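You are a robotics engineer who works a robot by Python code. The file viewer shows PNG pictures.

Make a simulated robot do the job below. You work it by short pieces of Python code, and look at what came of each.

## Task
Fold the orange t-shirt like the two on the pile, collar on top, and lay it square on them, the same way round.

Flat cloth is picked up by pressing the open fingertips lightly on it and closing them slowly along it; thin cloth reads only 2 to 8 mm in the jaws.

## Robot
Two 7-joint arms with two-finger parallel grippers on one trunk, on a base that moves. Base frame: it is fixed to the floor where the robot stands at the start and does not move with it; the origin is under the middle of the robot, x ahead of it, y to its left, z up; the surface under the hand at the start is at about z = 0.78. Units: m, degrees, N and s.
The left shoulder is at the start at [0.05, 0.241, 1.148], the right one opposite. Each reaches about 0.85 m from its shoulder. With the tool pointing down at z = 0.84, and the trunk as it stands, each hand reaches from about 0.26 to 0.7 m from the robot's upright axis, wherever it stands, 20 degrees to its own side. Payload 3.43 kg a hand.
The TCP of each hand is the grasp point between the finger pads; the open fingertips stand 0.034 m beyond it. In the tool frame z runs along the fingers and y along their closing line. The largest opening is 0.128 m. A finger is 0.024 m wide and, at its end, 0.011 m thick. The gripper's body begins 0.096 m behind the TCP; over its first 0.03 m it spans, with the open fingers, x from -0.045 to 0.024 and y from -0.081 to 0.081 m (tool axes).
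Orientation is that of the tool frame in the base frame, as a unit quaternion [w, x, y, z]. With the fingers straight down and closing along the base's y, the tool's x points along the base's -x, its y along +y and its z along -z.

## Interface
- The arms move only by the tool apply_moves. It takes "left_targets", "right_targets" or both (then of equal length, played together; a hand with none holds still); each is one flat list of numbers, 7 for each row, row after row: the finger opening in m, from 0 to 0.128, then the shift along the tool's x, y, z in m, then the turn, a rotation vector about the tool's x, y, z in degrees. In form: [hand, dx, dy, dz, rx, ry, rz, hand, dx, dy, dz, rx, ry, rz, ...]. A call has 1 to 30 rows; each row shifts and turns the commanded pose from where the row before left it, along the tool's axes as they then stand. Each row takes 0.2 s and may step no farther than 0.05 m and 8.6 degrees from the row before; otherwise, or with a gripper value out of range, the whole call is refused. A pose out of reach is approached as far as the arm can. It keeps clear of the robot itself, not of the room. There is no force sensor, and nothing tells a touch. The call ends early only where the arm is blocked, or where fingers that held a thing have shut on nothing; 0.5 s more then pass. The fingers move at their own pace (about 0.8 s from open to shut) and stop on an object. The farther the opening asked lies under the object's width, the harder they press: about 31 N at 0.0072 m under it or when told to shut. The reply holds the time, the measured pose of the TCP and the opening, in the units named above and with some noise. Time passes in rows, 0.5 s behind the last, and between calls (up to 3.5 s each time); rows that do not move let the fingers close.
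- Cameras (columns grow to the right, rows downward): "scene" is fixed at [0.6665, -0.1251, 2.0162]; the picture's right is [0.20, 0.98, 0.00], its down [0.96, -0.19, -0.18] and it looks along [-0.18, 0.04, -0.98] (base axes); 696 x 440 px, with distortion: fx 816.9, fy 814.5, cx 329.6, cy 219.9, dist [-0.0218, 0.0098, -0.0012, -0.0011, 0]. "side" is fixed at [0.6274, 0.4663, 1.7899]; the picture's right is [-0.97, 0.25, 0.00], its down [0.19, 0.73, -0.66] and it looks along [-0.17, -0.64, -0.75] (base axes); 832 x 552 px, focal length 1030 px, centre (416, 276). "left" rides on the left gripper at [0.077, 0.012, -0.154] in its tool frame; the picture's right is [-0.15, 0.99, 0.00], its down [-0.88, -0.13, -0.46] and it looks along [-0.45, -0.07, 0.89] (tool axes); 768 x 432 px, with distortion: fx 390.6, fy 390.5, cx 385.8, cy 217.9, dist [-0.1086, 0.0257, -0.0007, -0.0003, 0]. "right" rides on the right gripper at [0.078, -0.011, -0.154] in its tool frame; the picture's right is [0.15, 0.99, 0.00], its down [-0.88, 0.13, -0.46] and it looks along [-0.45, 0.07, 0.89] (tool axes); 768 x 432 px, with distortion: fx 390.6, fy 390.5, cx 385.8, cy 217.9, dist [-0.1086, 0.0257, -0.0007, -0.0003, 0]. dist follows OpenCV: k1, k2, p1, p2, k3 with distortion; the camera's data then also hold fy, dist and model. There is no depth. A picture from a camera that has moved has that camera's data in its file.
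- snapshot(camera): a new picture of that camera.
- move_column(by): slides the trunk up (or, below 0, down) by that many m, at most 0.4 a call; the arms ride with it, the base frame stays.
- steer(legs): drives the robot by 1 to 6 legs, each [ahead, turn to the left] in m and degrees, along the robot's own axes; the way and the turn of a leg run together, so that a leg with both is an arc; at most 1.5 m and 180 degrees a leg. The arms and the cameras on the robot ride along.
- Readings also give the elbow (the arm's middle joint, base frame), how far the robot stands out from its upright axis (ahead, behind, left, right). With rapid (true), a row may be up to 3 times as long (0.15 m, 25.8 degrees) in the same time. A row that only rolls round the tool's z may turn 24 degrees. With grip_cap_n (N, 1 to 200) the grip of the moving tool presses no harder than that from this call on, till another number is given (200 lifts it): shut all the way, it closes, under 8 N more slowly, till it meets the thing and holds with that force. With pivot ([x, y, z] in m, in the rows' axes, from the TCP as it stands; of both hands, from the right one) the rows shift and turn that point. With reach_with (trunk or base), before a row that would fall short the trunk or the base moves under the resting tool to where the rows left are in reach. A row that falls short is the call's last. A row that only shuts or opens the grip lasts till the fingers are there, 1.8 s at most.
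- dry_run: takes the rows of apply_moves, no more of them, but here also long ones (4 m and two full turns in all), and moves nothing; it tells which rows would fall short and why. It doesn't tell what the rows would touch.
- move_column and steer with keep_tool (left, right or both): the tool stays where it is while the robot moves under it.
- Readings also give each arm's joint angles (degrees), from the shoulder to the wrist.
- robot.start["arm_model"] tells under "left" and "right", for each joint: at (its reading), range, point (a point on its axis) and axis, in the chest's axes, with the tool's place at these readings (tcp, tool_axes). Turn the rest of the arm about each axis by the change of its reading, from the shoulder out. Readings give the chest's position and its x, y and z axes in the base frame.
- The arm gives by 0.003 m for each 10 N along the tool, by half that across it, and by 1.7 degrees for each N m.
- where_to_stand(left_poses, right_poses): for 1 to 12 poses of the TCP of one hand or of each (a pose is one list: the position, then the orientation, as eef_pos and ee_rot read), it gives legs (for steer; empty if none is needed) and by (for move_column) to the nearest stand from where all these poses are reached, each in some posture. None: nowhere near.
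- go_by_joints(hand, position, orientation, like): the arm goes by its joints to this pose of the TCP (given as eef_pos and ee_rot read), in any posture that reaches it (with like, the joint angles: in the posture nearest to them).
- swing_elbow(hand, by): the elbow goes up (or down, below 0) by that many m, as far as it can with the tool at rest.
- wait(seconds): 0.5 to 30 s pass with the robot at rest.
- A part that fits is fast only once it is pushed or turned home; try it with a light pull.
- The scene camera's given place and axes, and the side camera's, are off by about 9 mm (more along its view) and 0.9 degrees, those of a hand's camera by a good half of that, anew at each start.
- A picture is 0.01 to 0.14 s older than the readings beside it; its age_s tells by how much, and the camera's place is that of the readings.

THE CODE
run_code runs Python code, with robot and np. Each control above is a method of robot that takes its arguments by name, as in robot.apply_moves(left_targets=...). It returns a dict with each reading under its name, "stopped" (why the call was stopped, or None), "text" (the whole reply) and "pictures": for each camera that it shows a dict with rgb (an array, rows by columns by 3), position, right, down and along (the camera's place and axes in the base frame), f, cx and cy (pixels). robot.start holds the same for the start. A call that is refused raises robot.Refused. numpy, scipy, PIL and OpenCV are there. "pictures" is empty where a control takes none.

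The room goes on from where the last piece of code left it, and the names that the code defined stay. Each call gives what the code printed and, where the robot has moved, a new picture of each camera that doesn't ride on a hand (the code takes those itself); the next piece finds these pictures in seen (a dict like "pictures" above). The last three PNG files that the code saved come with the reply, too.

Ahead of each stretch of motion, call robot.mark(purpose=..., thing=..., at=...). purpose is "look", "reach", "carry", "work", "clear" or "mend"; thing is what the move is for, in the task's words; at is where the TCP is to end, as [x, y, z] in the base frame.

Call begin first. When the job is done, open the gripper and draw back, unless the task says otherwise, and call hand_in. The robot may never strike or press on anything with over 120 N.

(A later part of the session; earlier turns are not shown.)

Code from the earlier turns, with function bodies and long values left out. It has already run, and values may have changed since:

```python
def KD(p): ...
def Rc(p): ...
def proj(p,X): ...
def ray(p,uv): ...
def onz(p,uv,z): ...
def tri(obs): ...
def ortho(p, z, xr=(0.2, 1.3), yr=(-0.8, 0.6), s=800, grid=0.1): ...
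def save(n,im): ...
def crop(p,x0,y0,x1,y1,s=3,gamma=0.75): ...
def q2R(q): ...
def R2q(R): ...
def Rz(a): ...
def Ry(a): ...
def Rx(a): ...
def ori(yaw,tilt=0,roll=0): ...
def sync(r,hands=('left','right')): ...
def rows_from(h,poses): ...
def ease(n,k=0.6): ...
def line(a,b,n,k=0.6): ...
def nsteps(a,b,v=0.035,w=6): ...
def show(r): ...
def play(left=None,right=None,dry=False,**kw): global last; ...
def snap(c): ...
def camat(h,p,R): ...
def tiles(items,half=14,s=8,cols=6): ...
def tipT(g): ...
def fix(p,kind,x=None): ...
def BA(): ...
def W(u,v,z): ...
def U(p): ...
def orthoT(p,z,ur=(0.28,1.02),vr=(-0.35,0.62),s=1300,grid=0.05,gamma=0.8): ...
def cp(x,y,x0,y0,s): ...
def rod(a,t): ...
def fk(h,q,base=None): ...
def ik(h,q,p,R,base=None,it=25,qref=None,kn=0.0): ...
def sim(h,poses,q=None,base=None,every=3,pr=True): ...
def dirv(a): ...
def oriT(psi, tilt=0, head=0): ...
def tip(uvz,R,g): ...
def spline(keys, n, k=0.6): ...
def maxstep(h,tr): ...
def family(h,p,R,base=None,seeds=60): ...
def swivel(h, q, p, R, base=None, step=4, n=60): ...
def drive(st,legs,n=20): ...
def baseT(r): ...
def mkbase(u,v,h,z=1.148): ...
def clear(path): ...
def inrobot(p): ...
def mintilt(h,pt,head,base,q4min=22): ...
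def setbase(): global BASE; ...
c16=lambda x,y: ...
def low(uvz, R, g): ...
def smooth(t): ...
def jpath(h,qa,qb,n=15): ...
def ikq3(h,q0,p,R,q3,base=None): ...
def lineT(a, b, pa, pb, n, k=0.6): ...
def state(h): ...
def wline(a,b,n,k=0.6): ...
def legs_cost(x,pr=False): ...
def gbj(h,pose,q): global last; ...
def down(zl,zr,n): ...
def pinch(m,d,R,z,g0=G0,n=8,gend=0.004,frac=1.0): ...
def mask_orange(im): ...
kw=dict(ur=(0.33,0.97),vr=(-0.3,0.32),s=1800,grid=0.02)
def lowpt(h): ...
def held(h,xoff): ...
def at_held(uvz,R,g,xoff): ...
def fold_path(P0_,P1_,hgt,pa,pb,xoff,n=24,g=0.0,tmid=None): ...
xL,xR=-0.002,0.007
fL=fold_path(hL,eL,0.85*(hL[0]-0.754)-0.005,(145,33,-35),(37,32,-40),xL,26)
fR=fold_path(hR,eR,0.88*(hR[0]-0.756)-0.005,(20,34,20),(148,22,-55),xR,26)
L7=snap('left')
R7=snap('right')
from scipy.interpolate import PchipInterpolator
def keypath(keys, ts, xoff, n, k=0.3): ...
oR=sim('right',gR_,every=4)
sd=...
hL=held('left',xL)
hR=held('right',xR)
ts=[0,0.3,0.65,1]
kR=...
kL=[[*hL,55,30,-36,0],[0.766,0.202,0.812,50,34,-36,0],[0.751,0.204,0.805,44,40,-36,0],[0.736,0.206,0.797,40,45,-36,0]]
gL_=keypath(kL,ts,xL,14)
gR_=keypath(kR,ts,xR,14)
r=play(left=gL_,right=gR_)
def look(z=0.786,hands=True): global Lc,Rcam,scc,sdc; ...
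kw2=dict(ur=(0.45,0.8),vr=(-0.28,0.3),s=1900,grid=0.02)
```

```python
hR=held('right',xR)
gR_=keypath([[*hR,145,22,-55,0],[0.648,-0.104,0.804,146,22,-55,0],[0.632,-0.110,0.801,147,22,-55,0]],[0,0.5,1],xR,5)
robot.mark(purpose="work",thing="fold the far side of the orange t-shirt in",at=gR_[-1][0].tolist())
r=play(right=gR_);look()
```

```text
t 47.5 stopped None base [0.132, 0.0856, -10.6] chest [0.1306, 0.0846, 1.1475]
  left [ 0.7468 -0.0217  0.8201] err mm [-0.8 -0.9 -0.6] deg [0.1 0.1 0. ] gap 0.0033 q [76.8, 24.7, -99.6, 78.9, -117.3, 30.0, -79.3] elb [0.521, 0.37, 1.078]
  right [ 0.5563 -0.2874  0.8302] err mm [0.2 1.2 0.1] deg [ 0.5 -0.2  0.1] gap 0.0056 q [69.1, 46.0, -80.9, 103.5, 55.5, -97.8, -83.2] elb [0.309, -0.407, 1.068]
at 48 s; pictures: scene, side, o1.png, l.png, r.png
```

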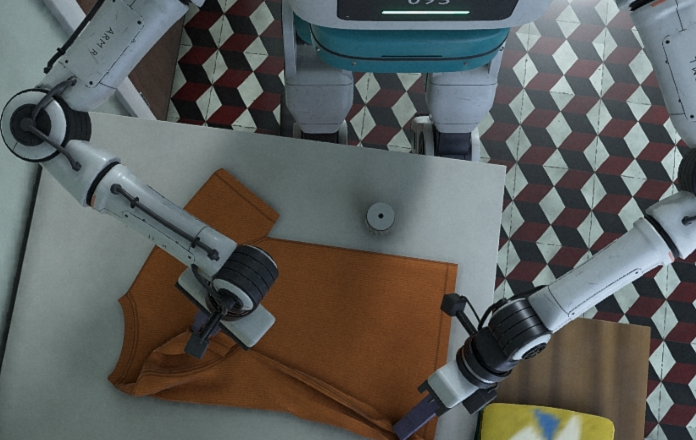

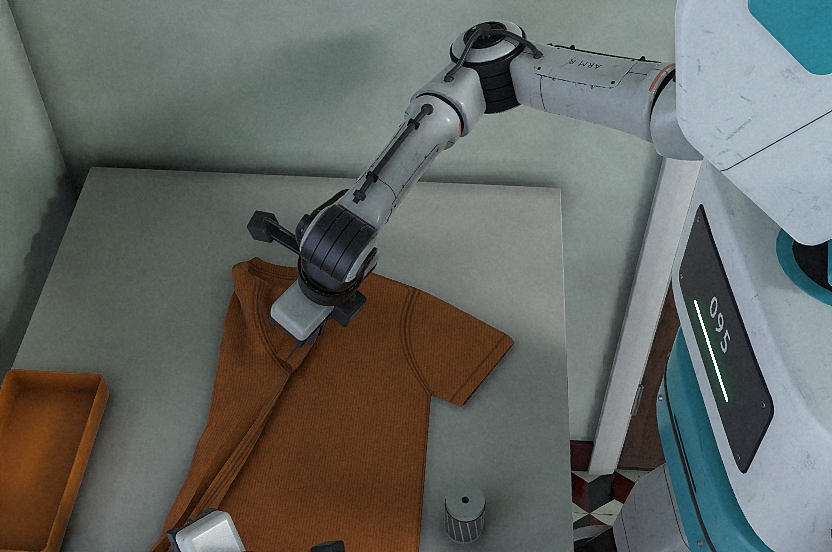

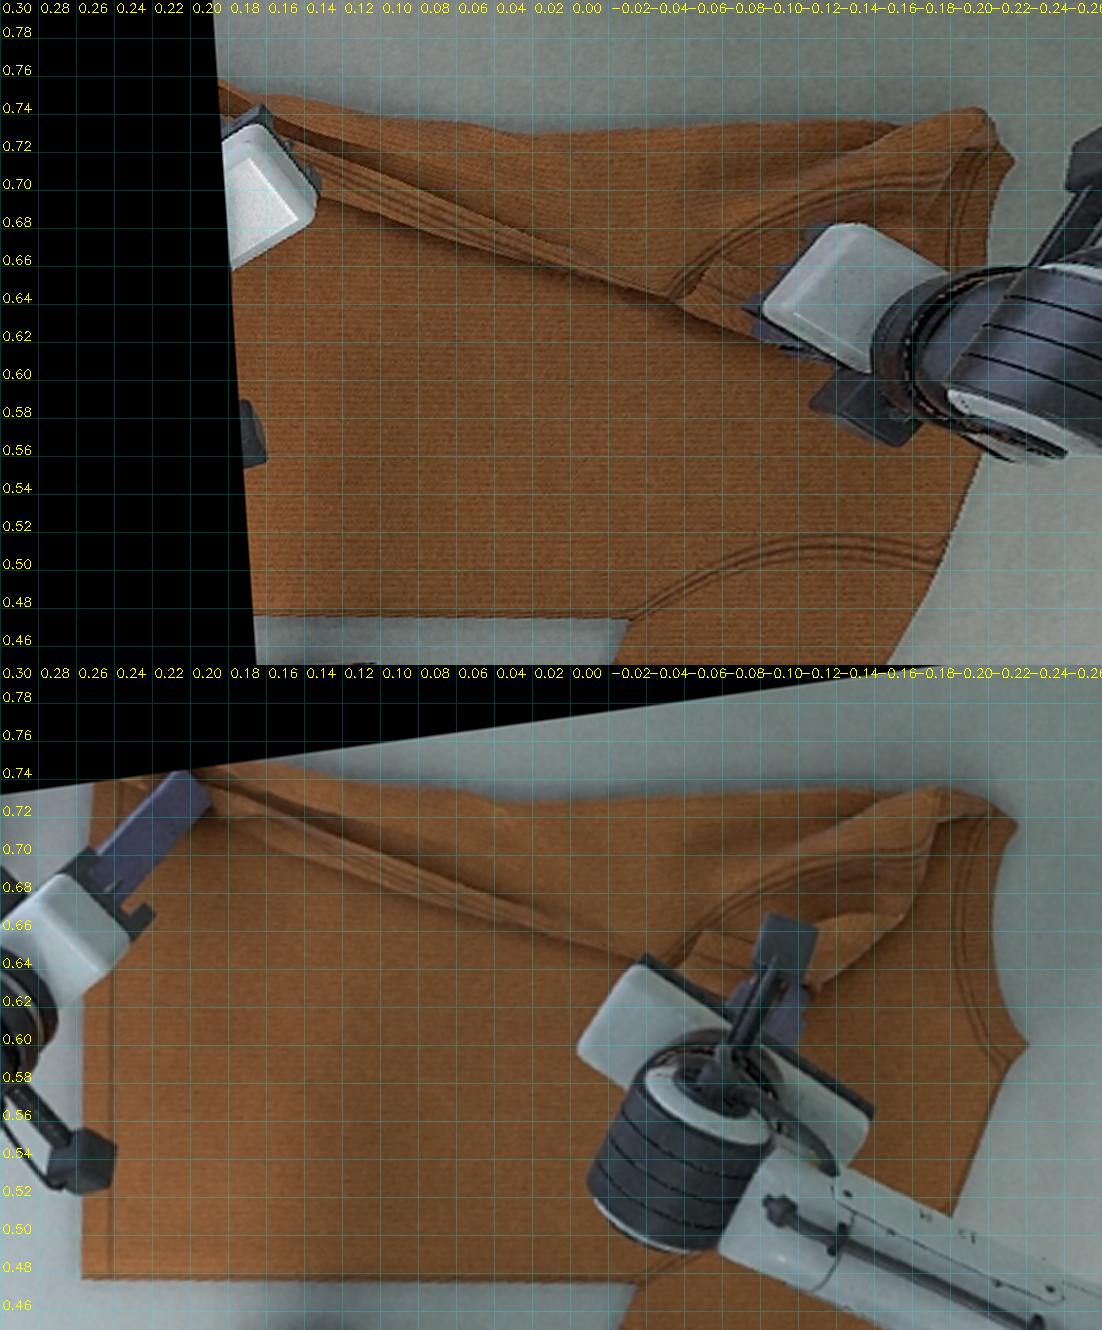

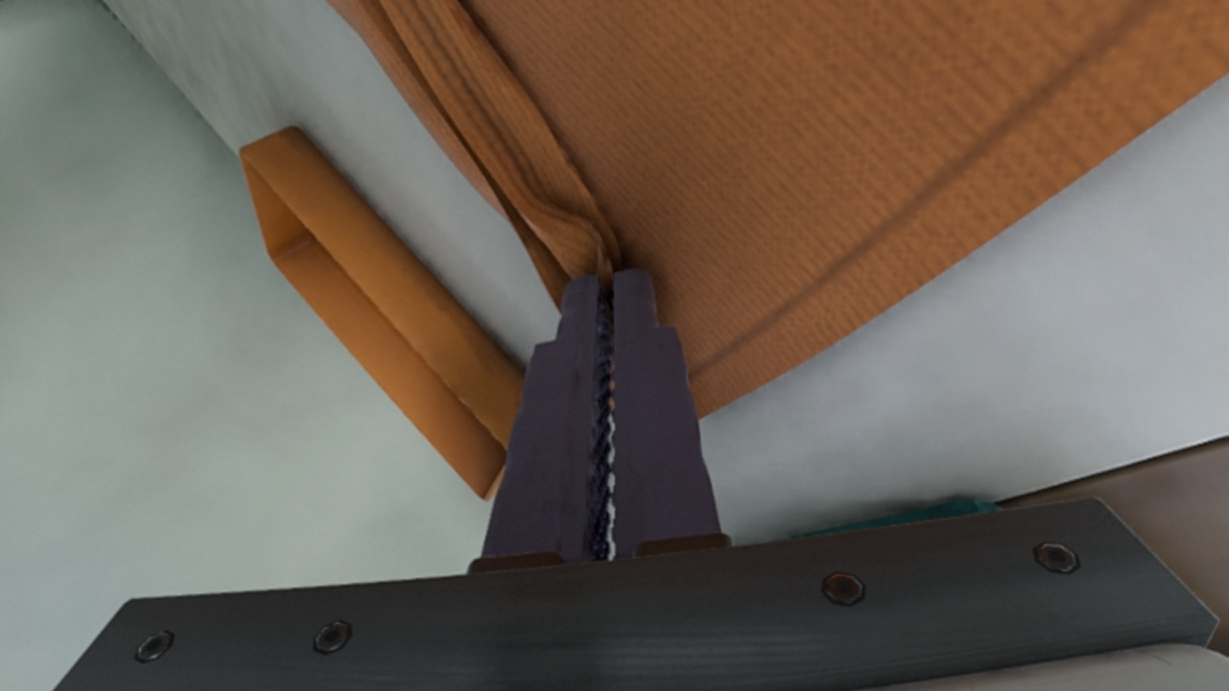

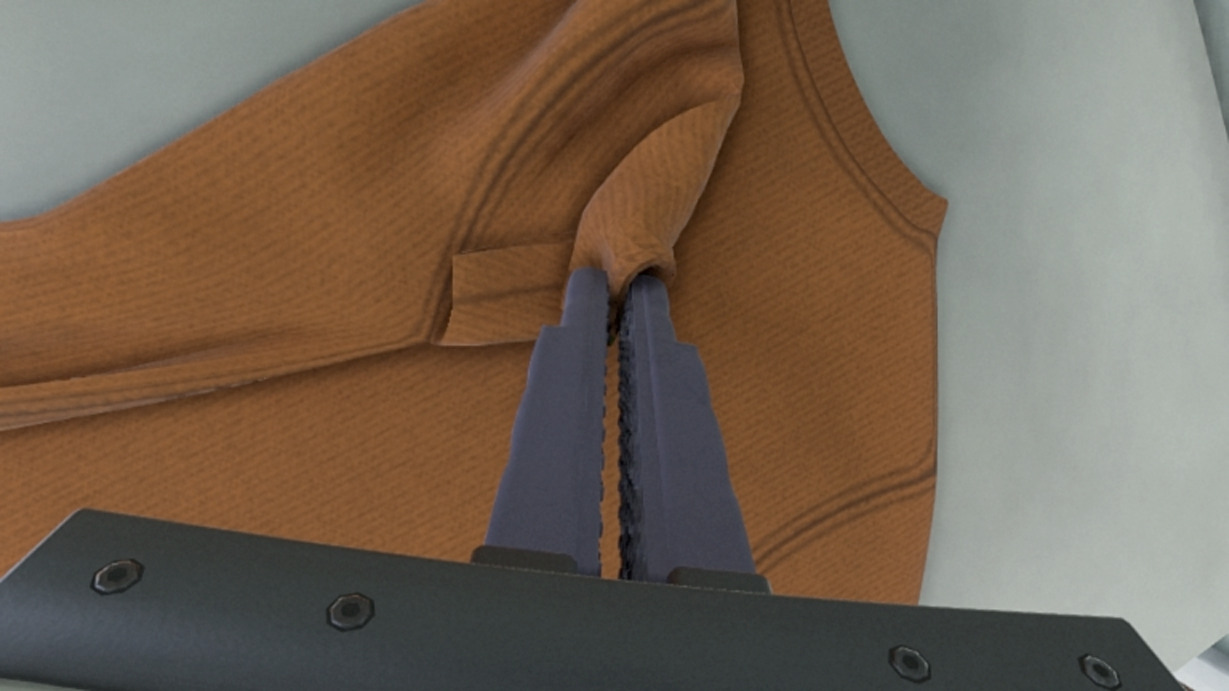

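```python
hL=held('left',xL);hR=held('right',xR)
ts=[0,0.25,0.45,0.60,0.80,1]
kR=[[*hR,147,22,-55,0],[0.715,-0.090,0.885,135,22,-35,0],[0.800,-0.088,0.868,120,24,-15,0],[0.757,-0.087,0.882,126,22,-30,0],[0.712,-0.086,0.848,136,22,-45,0],[0.662,-0.086,0.803,145,22,-55,0]]
kL=[[*hL,40,45,-36,0],[0.752,0.198,0.812,46,38,-36,0],[0.780,0.196,0.808,52,32,-36,0],[0.767,0.196,0.810,50,35,-36,0],[0.753,0.196,0.804,44,40,-36,0],[0.738,0.196,0.797,40,45,-36,0]]
gL_=keypath(kL,ts,xL,28);gR_=keypath(kR,ts,xR,28)
print(maxstep('left',gL_),maxstep('right',gR_))
r=play(left=gL_,right=gR_,dry=True)
if 'every row' in r['text']:
    robot.mark(purpose="mend",thing="far fold of the orange t-shirt",at=gR_[-1][0].tolist())
    r=play(left=gL_,right=gR_);look()
```

```text
(np.float64(0.008), np.float64(2.2)) (np.float64(0.022), np.float64(4.8))
every row is in reach
t 53.6 stopped None base [0.132, 0.0856, -10.6] chest [0.1307, 0.0845, 1.148]
  left [ 0.7467 -0.0306  0.8198] err mm [ 0.4  0.3 -0.9] deg [ 0.1 -0.  -0. ] gap 0.0033 q [77.4, 23.0, -100.7, 77.6, -117.2, 29.5, -78.3] elb [0.523, 0.361, 1.08]
  right [ 0.5917 -0.2756  0.8318] err mm [-0.7 -0.3 -0.3] deg [ 0.1 -0.1 -0.3] gap 0.0037 q [70.0, 39.3, -80.0, 94.6, 54.9, -98.2, -83.7] elb [0.336, -0.384, 1.065]
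at 54 s; pictures: scene, side, o1.png, l.png, r.png
```

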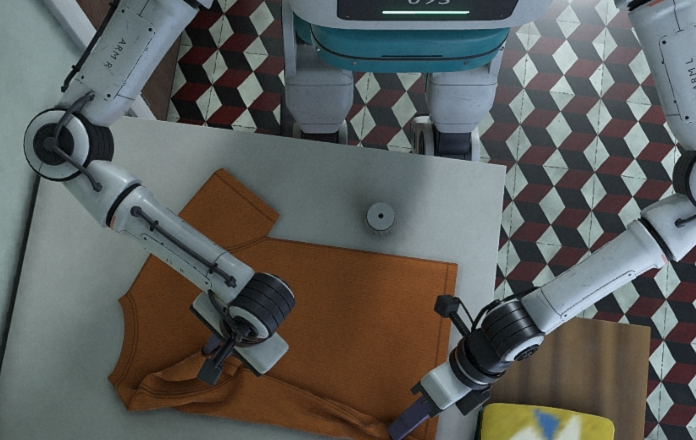

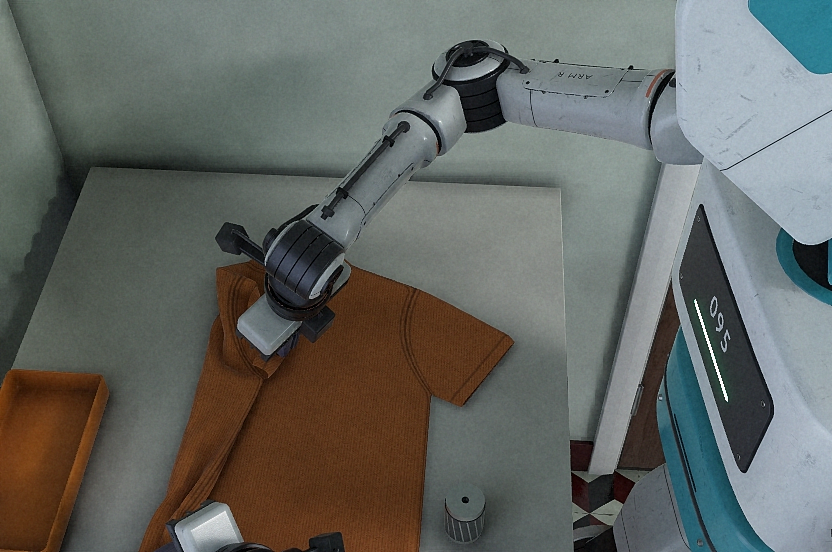

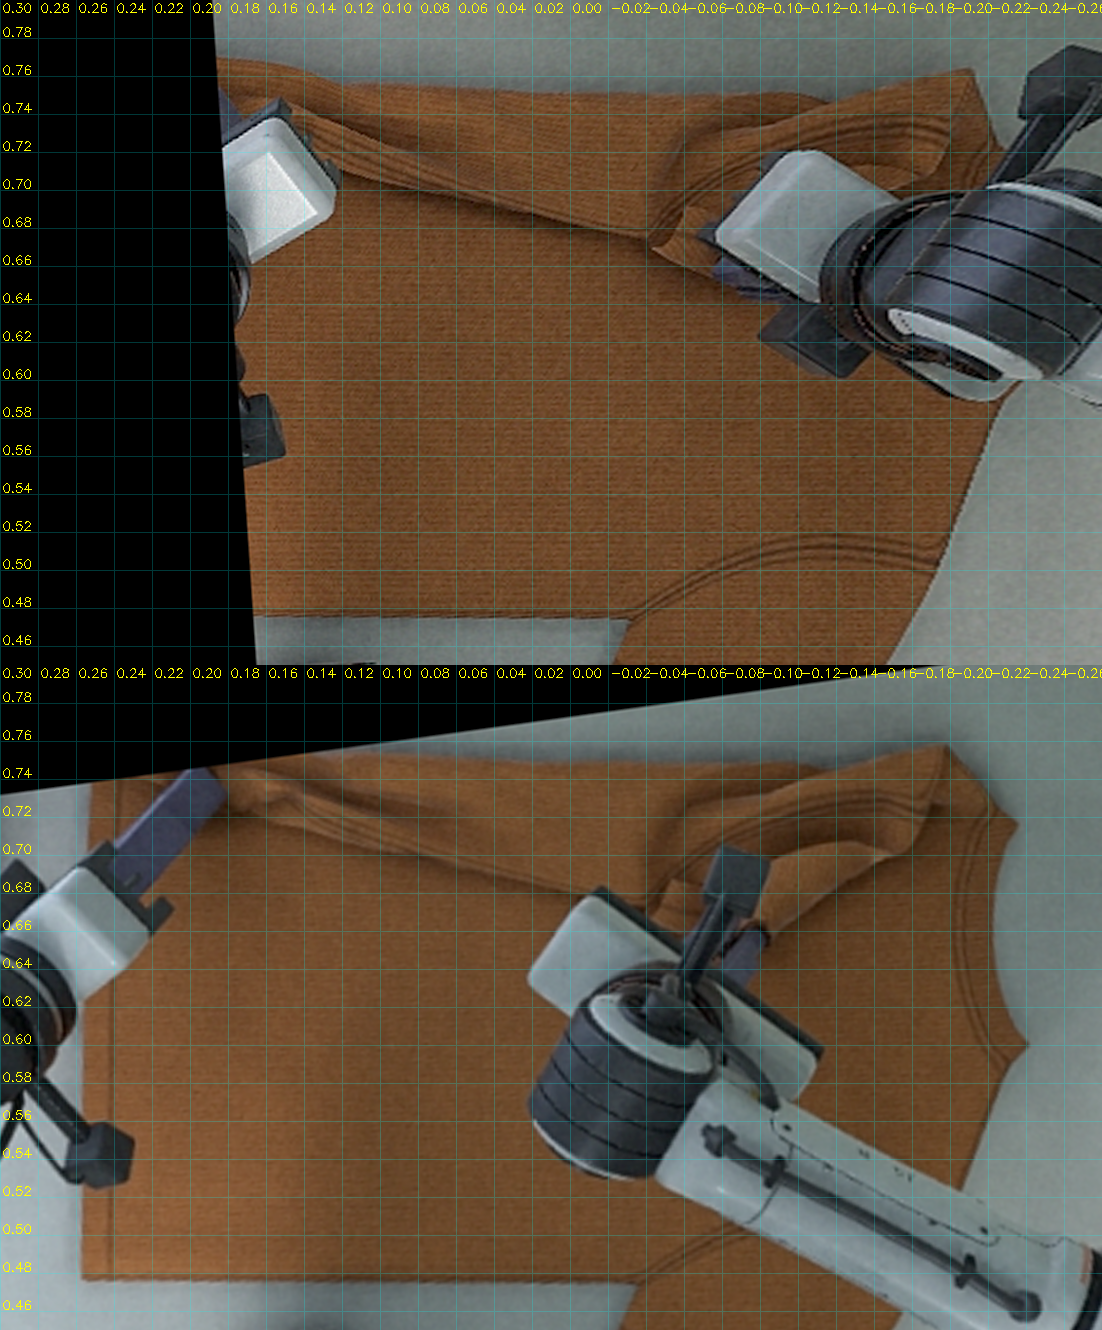

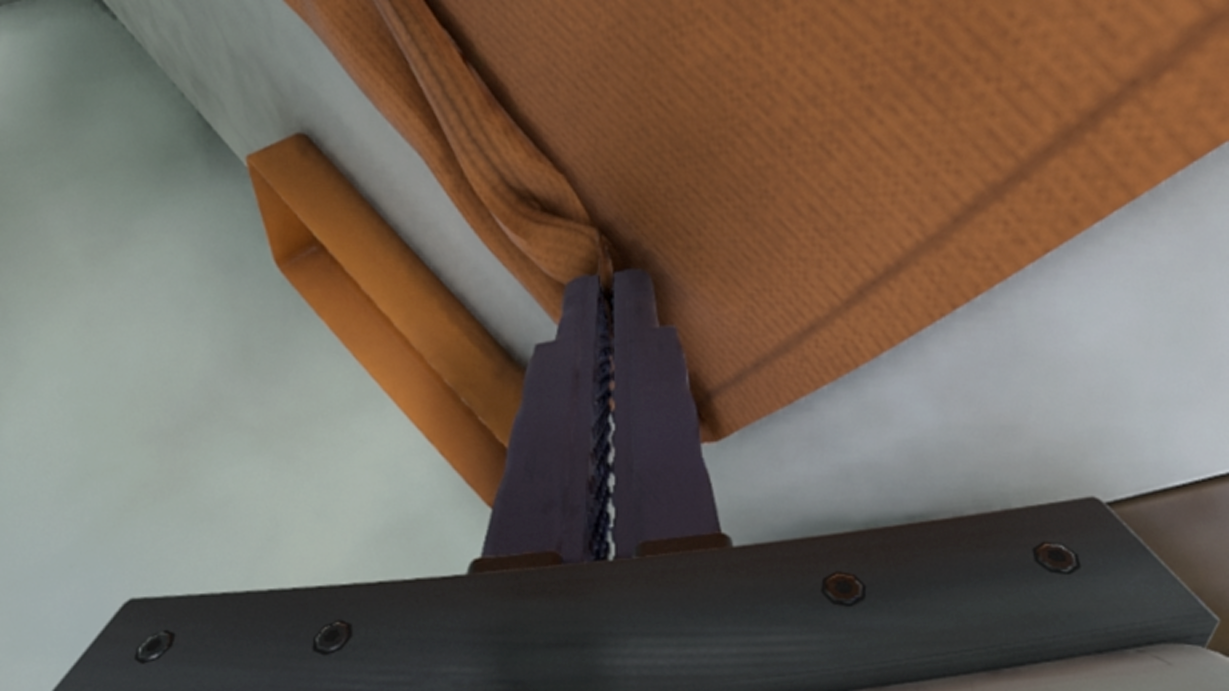

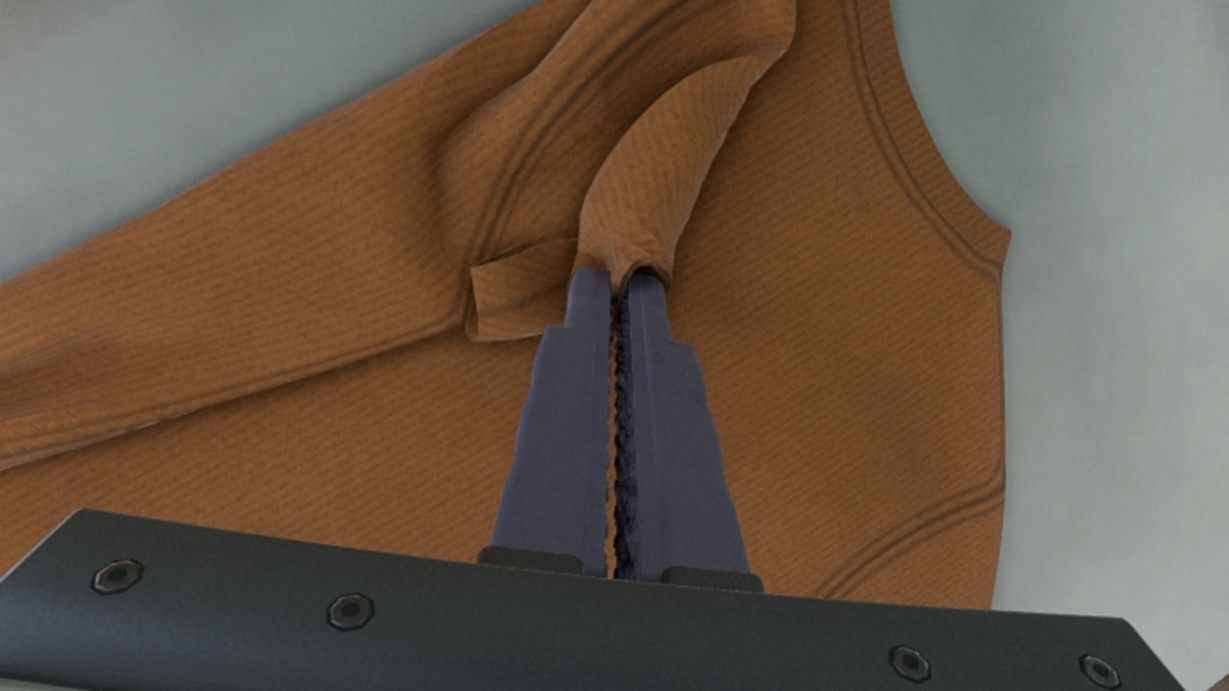

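```python
hL=held('left',xL);hR=held('right',xR)
ts=[0,0.25,0.42,0.72,1]
kL=[[*hL,40,45,-36,0],[0.722,0.204,0.799,40,45,-38,0],[0.720,0.206,0.802,40,45,-38,0.018],[0.688,0.238,0.806,40,42,-38,0.018],[0.665,0.250,0.86,45,30,-38,0.03]]
kR=[[*hR,145,22,-55,0],[0.660,-0.087,0.801,145,22,-55,0],[0.656,-0.092,0.800,145,22,-55,0.024],[0.634,-0.120,0.801,145,22,-55,0.024],[0.61,-0.125,0.86,138,20,-55,0.03]]
gL_=keypath(kL,ts,xL,16,0.1);gR_=keypath(kR,ts,xR,16,0.1)
def clean_g(tr):
    out=[]
    for p,R,g in tr: out.append((p,R,0.0 if g<0.013 else g))
    return out
gL_=clean_g(gL_);gR_=clean_g(gR_)
print([round(a[2],3) for a in gL_],[round(a[2],3) for a in gR_])
oR=sim('right',gR_,every=8)
robot.mark(purpose="clear",thing="far side of the orange t-shirt",at=gR_[-1][0].tolist())
r=play(left=gL_,right=gR_);look()
```

```text
[0.0, 0.0, 0.0, 0.0, 0.0, 0.014, 0.018, 0.018, 0.018, 0.018, 0.018, 0.018, 0.02, 0.023, 0.026, 0.03] [0.0, 0.0, 0.0, 0.0, 0.0, 0.019, 0.024, 0.024, 0.024, 0.024, 0.024, 0.024, 0.025, 0.026, 0.028, 0.03]
r 7 tcp [ 0.639 -0.084  0.829] q [ 69.  42. -80.  98.  55. -98. -83.] elb [ 0.43 -0.27  1.06] wr [ 0.59 -0.01  1.05] 
r 15 tcp [ 0.598 -0.111  0.89 ] q [  72.   51.  -75.  111.   62. -105.  -75.] elb [ 0.41 -0.31  1.09] wr [ 0.55 -0.05  1.11] 
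t 57.4 stopped None base [0.132, 0.0856, -10.6] chest [0.1307, 0.0846, 1.148]
  left [0.6984 0.0381 0.8891] err mm [-0.5 -0.  -0.2] deg [ 0.2  0.1 -0.1] gap 0.0303 q [90.4, 32.4, -100.3, 92.9, -99.3, 51.3, -78.6] elb [0.519, 0.409, 1.146]
  right [ 0.5308 -0.2967  0.8902] err mm [-0.9 -0.5  0.6] deg [ 0.1 -0.1 -0. ] gap 0.0285 q [72.8, 51.7, -75.6, 111.1, 62.7, -104.3, -75.1] elb [0.289, -0.426, 1.091]
at 58 s; pictures: scene, side, o1.png, l.png, r.png
```

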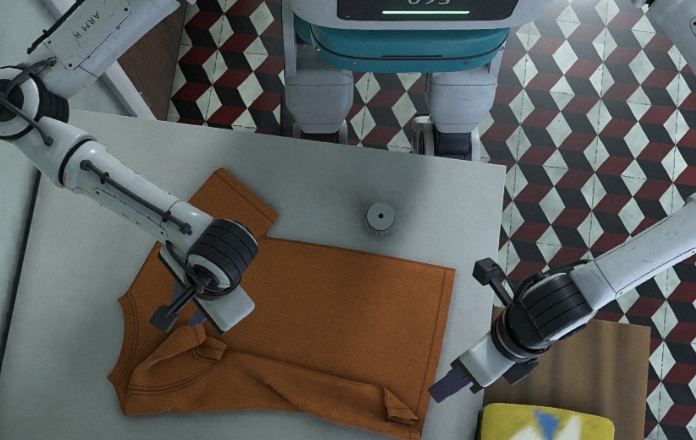

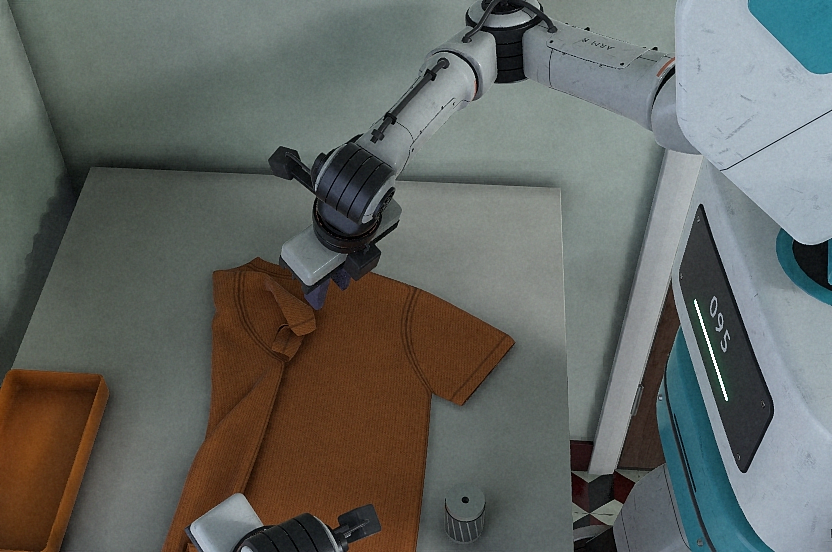

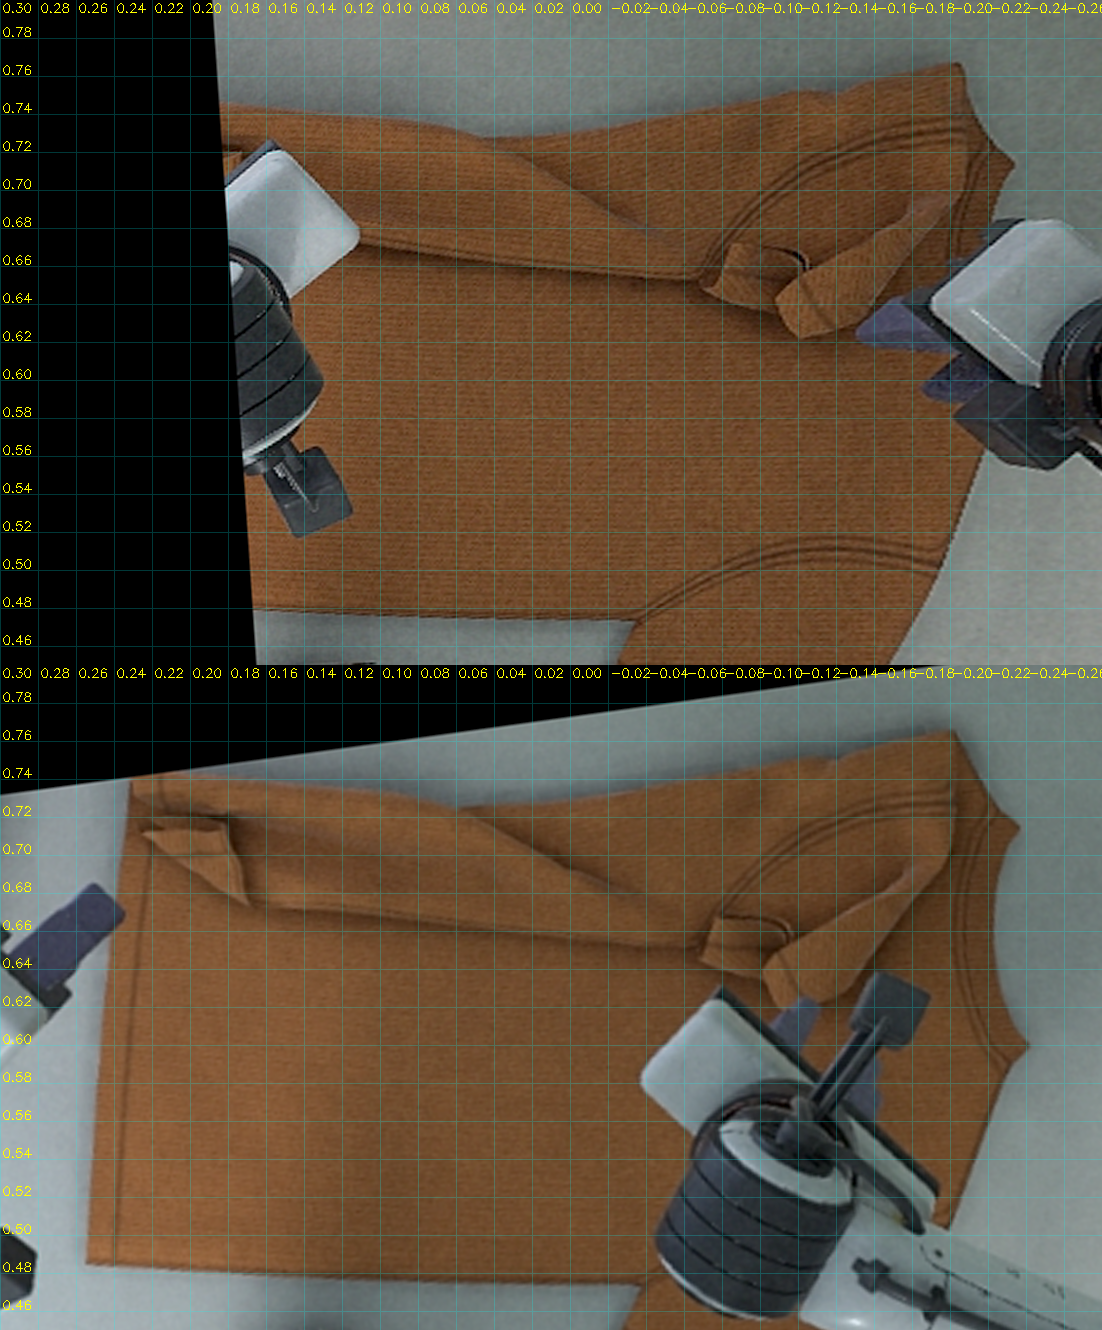

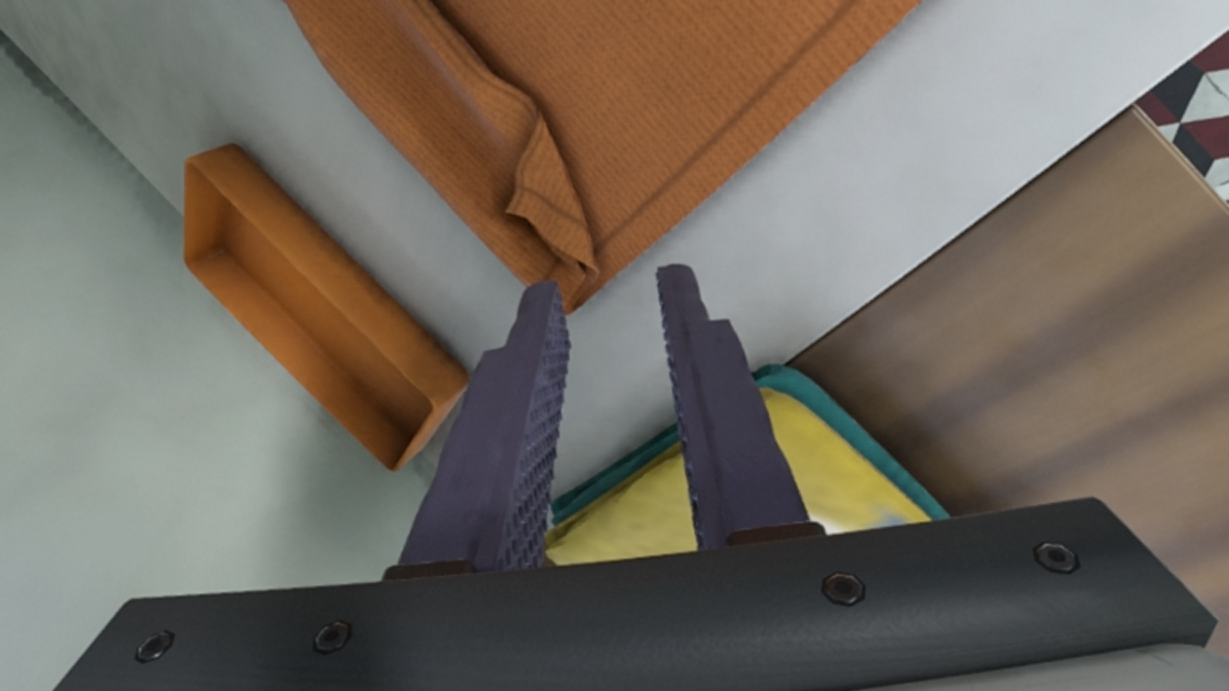

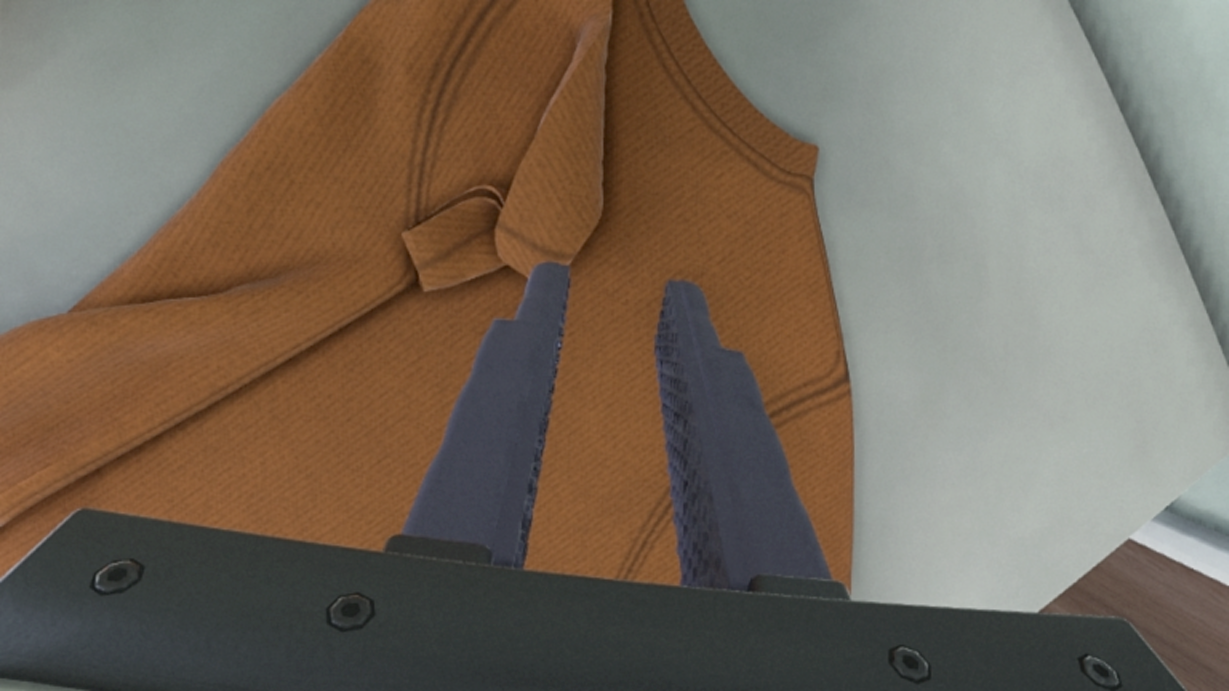

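```python
save('c1.png',crop(Rcam,220,0,440,220,5.5,0.75))
save('c2.png',crop(Lc,220,0,460,220,5.5,0.75))
save('c3.png',np.hstack([crop(sdc,195,245,345,395,5,0.7),crop(scc,100,290,250,440,5,0.7)]))
```

```text
at 58 s; pictures: c1.png, c2.png, c3.png
```

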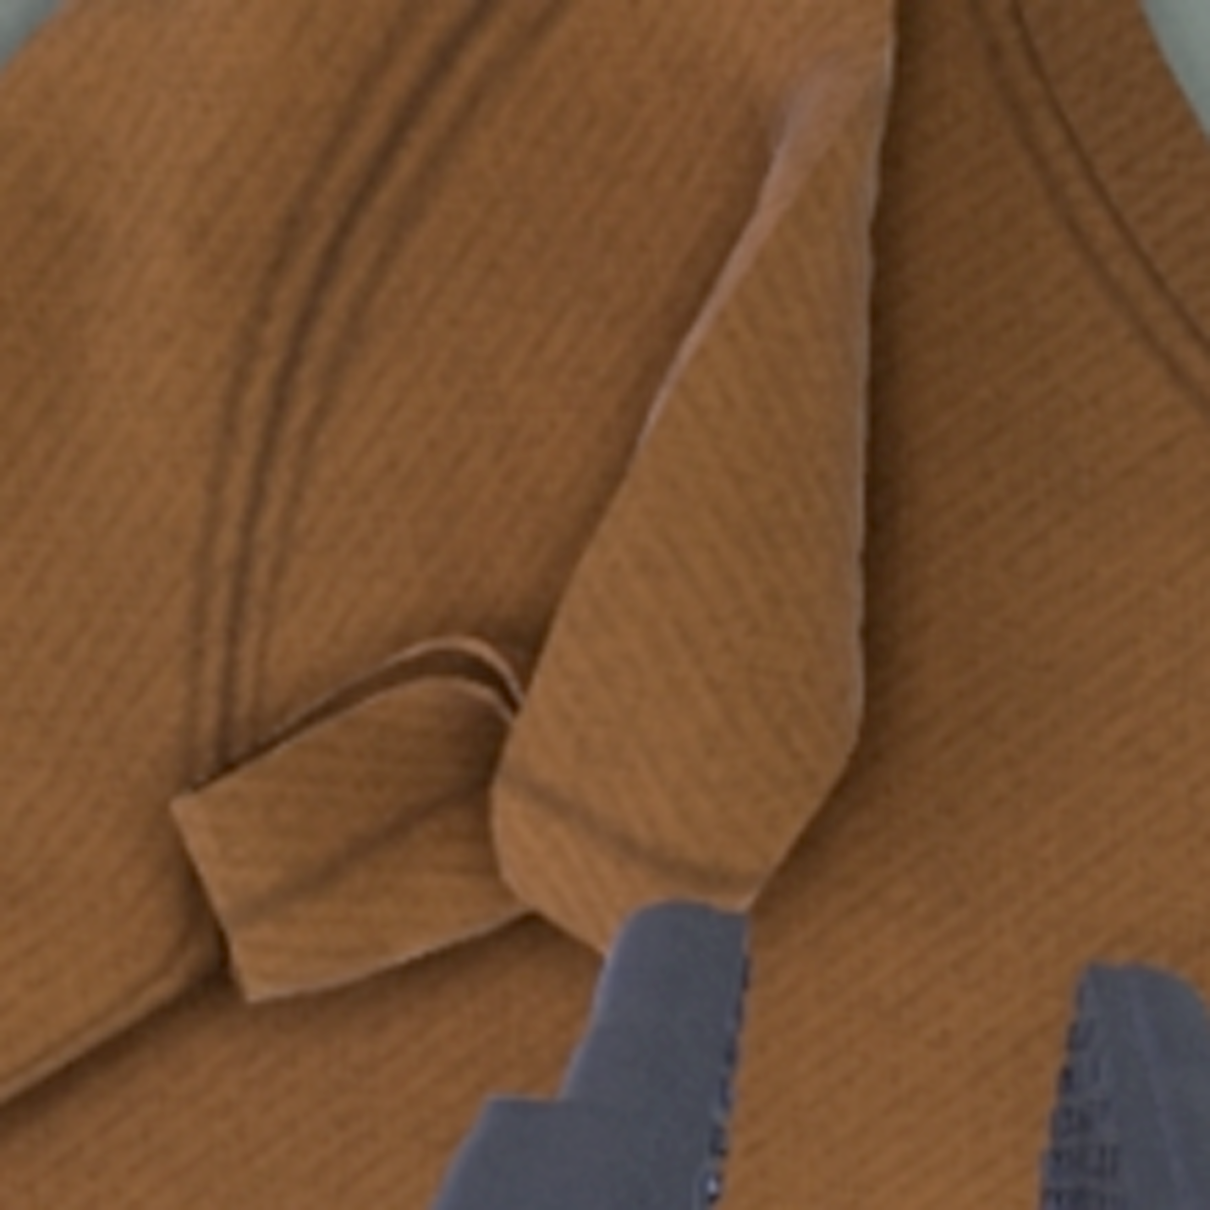

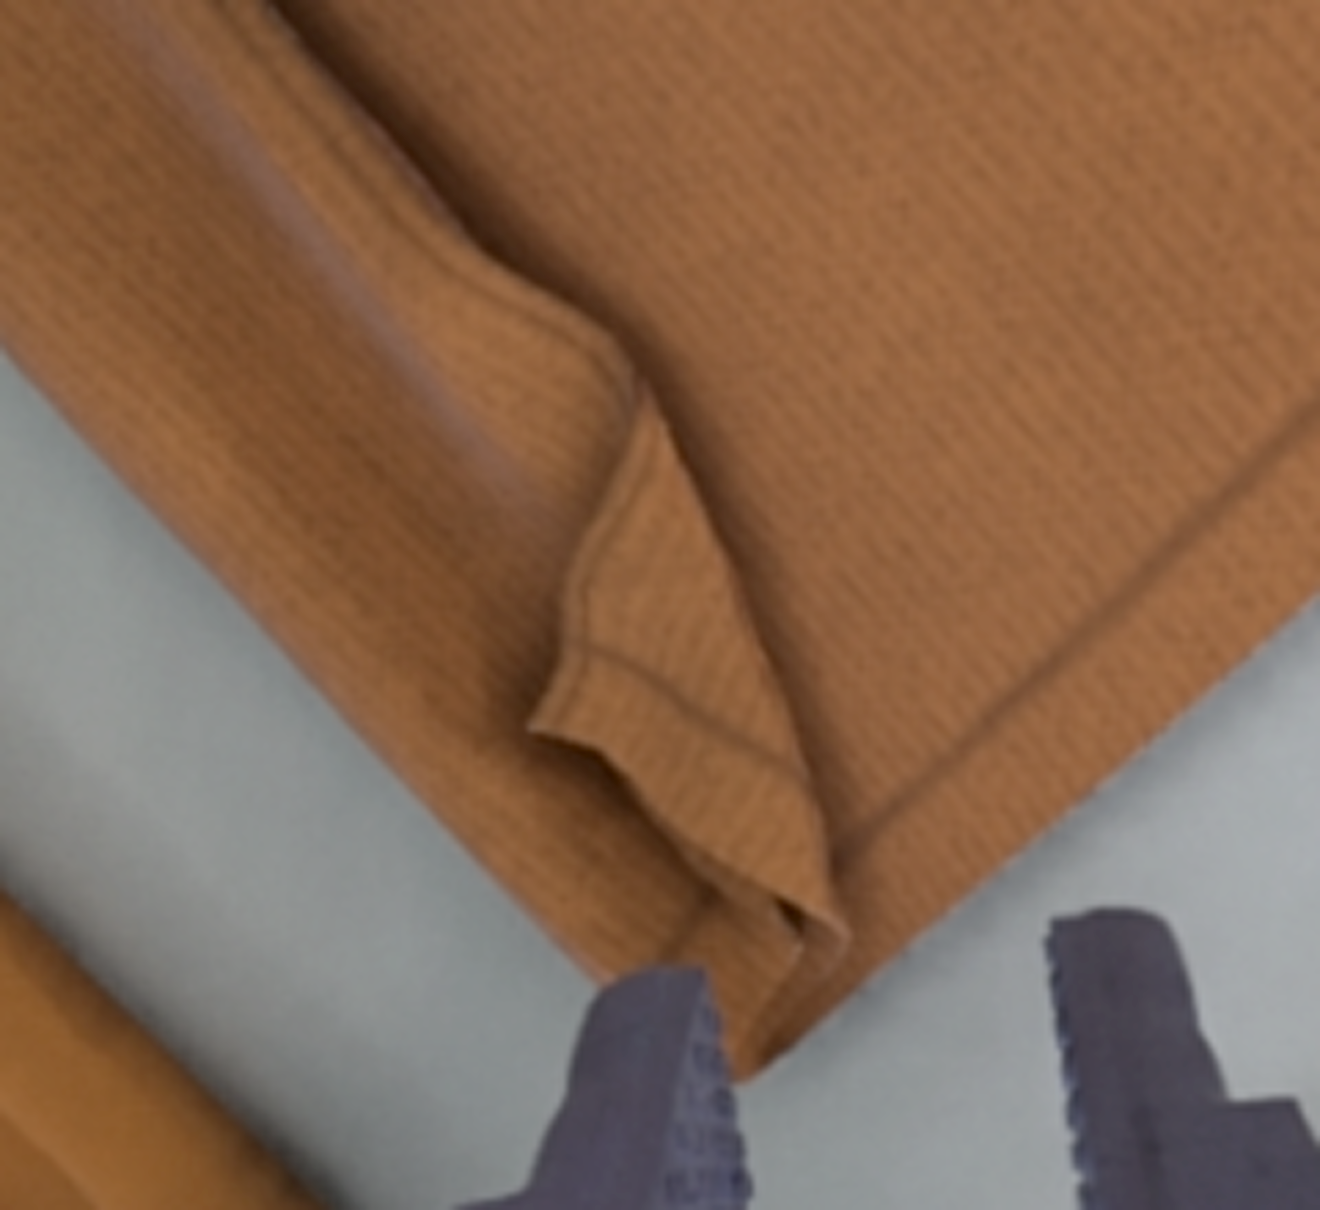

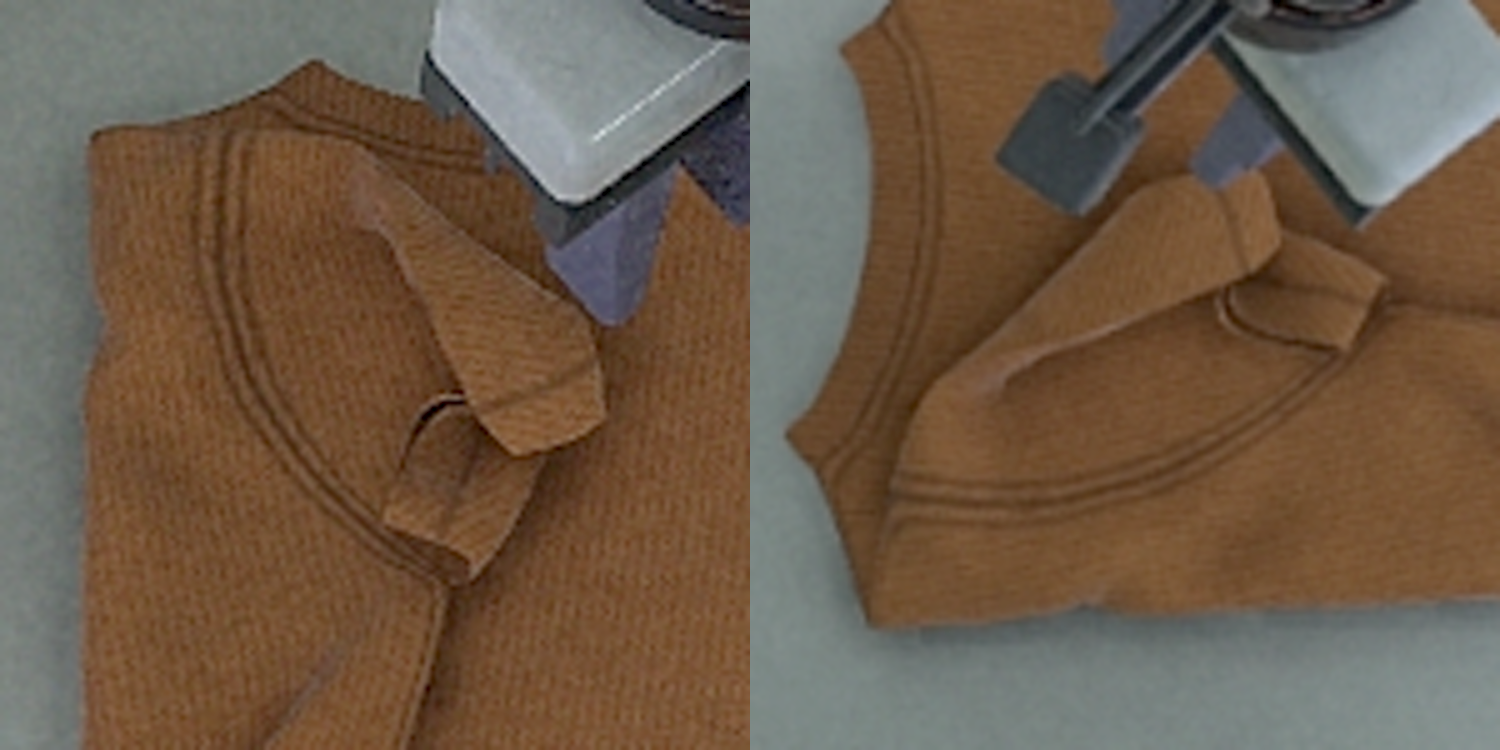

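```python
fs,fc,fl,fr=fix(sdc,'side'),fix(scc,'scene'),fix(Lc,'left'),fix(Rcam,'right')
cR_=lambda x,y:cp(x,y,220,0,5.5);cS=lambda x,y:cp(x,y,195,245,5);cC=lambda x,y:cp(x-750,y,100,290,5)
for n,o in {'cuff low':[(fr,cR_(172,803)),(fs,cS(384,520)),(fc,cC(1343,350))],'stitch at top seam':[(fr,cR_(497,785)),(fs,cS(482,410)),(fc,cC(1247,272))],
 'top corner':[(fr,cR_(515,895)),(fs,cS(512,455)),(fc,cC(1282,245))],'cuff other end':[(fs,cS(604,420)),(fc,cC(1262,170))],'armpit fold':[(fr,cR_(250,1000)),(fs,cS(465,582)),(fc,cC(1388,278))],
 'shoulder':[(fs,cS(92,135)),(fc,cC(872,627))],'seam top':[(fs,cS(225,128)),(fc,cC(890,500))],'cone elbow':[(fr,cR_(862,735)),(fs,cS(575,305)),(fc,cC(1145,190))]}.items():
    X,e=tri(o);print(n,U(X).round(4),e)
save('c1.png',crop(scc,350,360,450,440,12,0.7))
```

```text
cuff low [ 0.6683 -0.0747  0.8018] [array([0.9, 0.7]), array([ 0.1, -0.3]), array([0.3, 0.6])]
stitch at top seam [ 0.6492 -0.1059  0.8059] [array([0.5, 0.2]), array([-0.2, -0. ]), array([0.1, 0. ])]
top corner [ 0.6399 -0.0991  0.7974] [array([-2., -1.]), array([1.2, 0. ]), array([-0.4,  0. ])]
cuff other end [ 0.6193 -0.107   0.803 ] [array([ 0.1, -0. ]), array([0. , 0.1])]
armpit fold [ 0.6468 -0.0663  0.7903] [array([0.1, 0.1]), array([ 1.6, -0.4]), array([0.3, 1.4])]
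shoulder [ 0.7654 -0.1997  0.791 ] [array([ 0., -0.]), array([0., 0.])]
seam top [ 0.7292 -0.1994  0.7972] [array([ 0.5, -0.1]), array([0.1, 0.5])]
cone elbow [ 0.6305 -0.1415  0.804 ] [array([-1.7,  1.7]), array([0.5, 0. ]), array([-1.1,  0.4])]
at 58 s; pictures: c1.png
```

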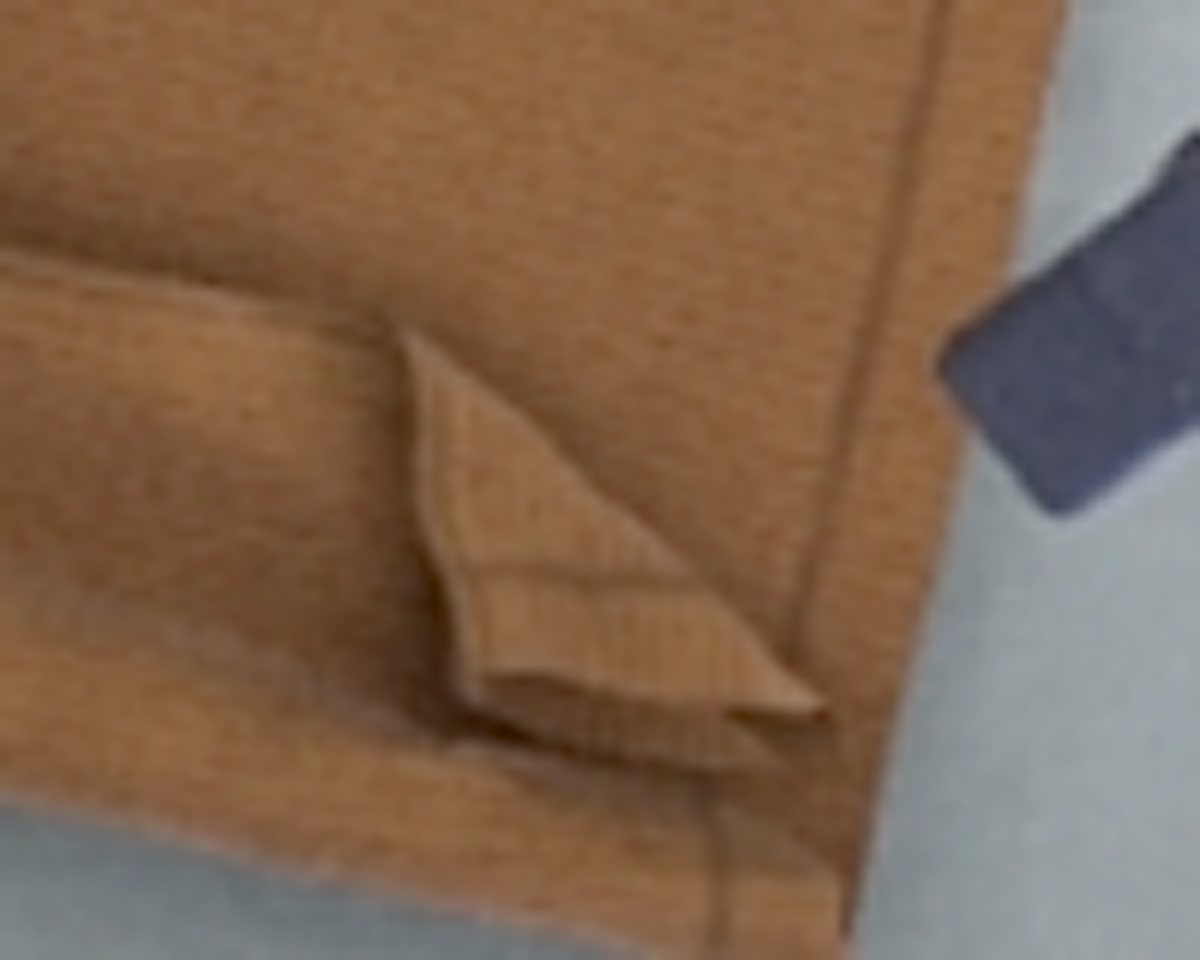

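```python
cL_=lambda x,y:cp(x,y,220,0,5.5);cC2=lambda x,y:cp(x,y,350,360,12)
for n,o in {'hem tip':[(fl,cL_(528,728)),(fc,cC2(470,690))],'ear a':[(fl,cL_(648,390)),(fc,cC2(405,332))],'ear b':[(fl,cL_(845,930)),(fc,cC2(828,712))],'stitch':[(fl,cL_(582,652)),(fc,cC2(470,570))]}.items():
    X,e=tri(o);print(n,U(X).round(4),e)
```

```text
hem tip [0.7148 0.1811 0.8038] [array([0.1, 0.2]), array([-0.1, -0.1])]
ear a [0.6737 0.1685 0.7902] [array([0.3, 1. ]), array([-0.3, -0.3])]
ear b [0.7125 0.2268 0.7916] [array([-1. , -1.8]), array([0.9, 0.4])]
stitch [0.7014 0.1804 0.8007] [array([-0.5, -1.1]), array([0.5, 0.3])]
at 58 s; pictures: none, as the robot has not moved
```

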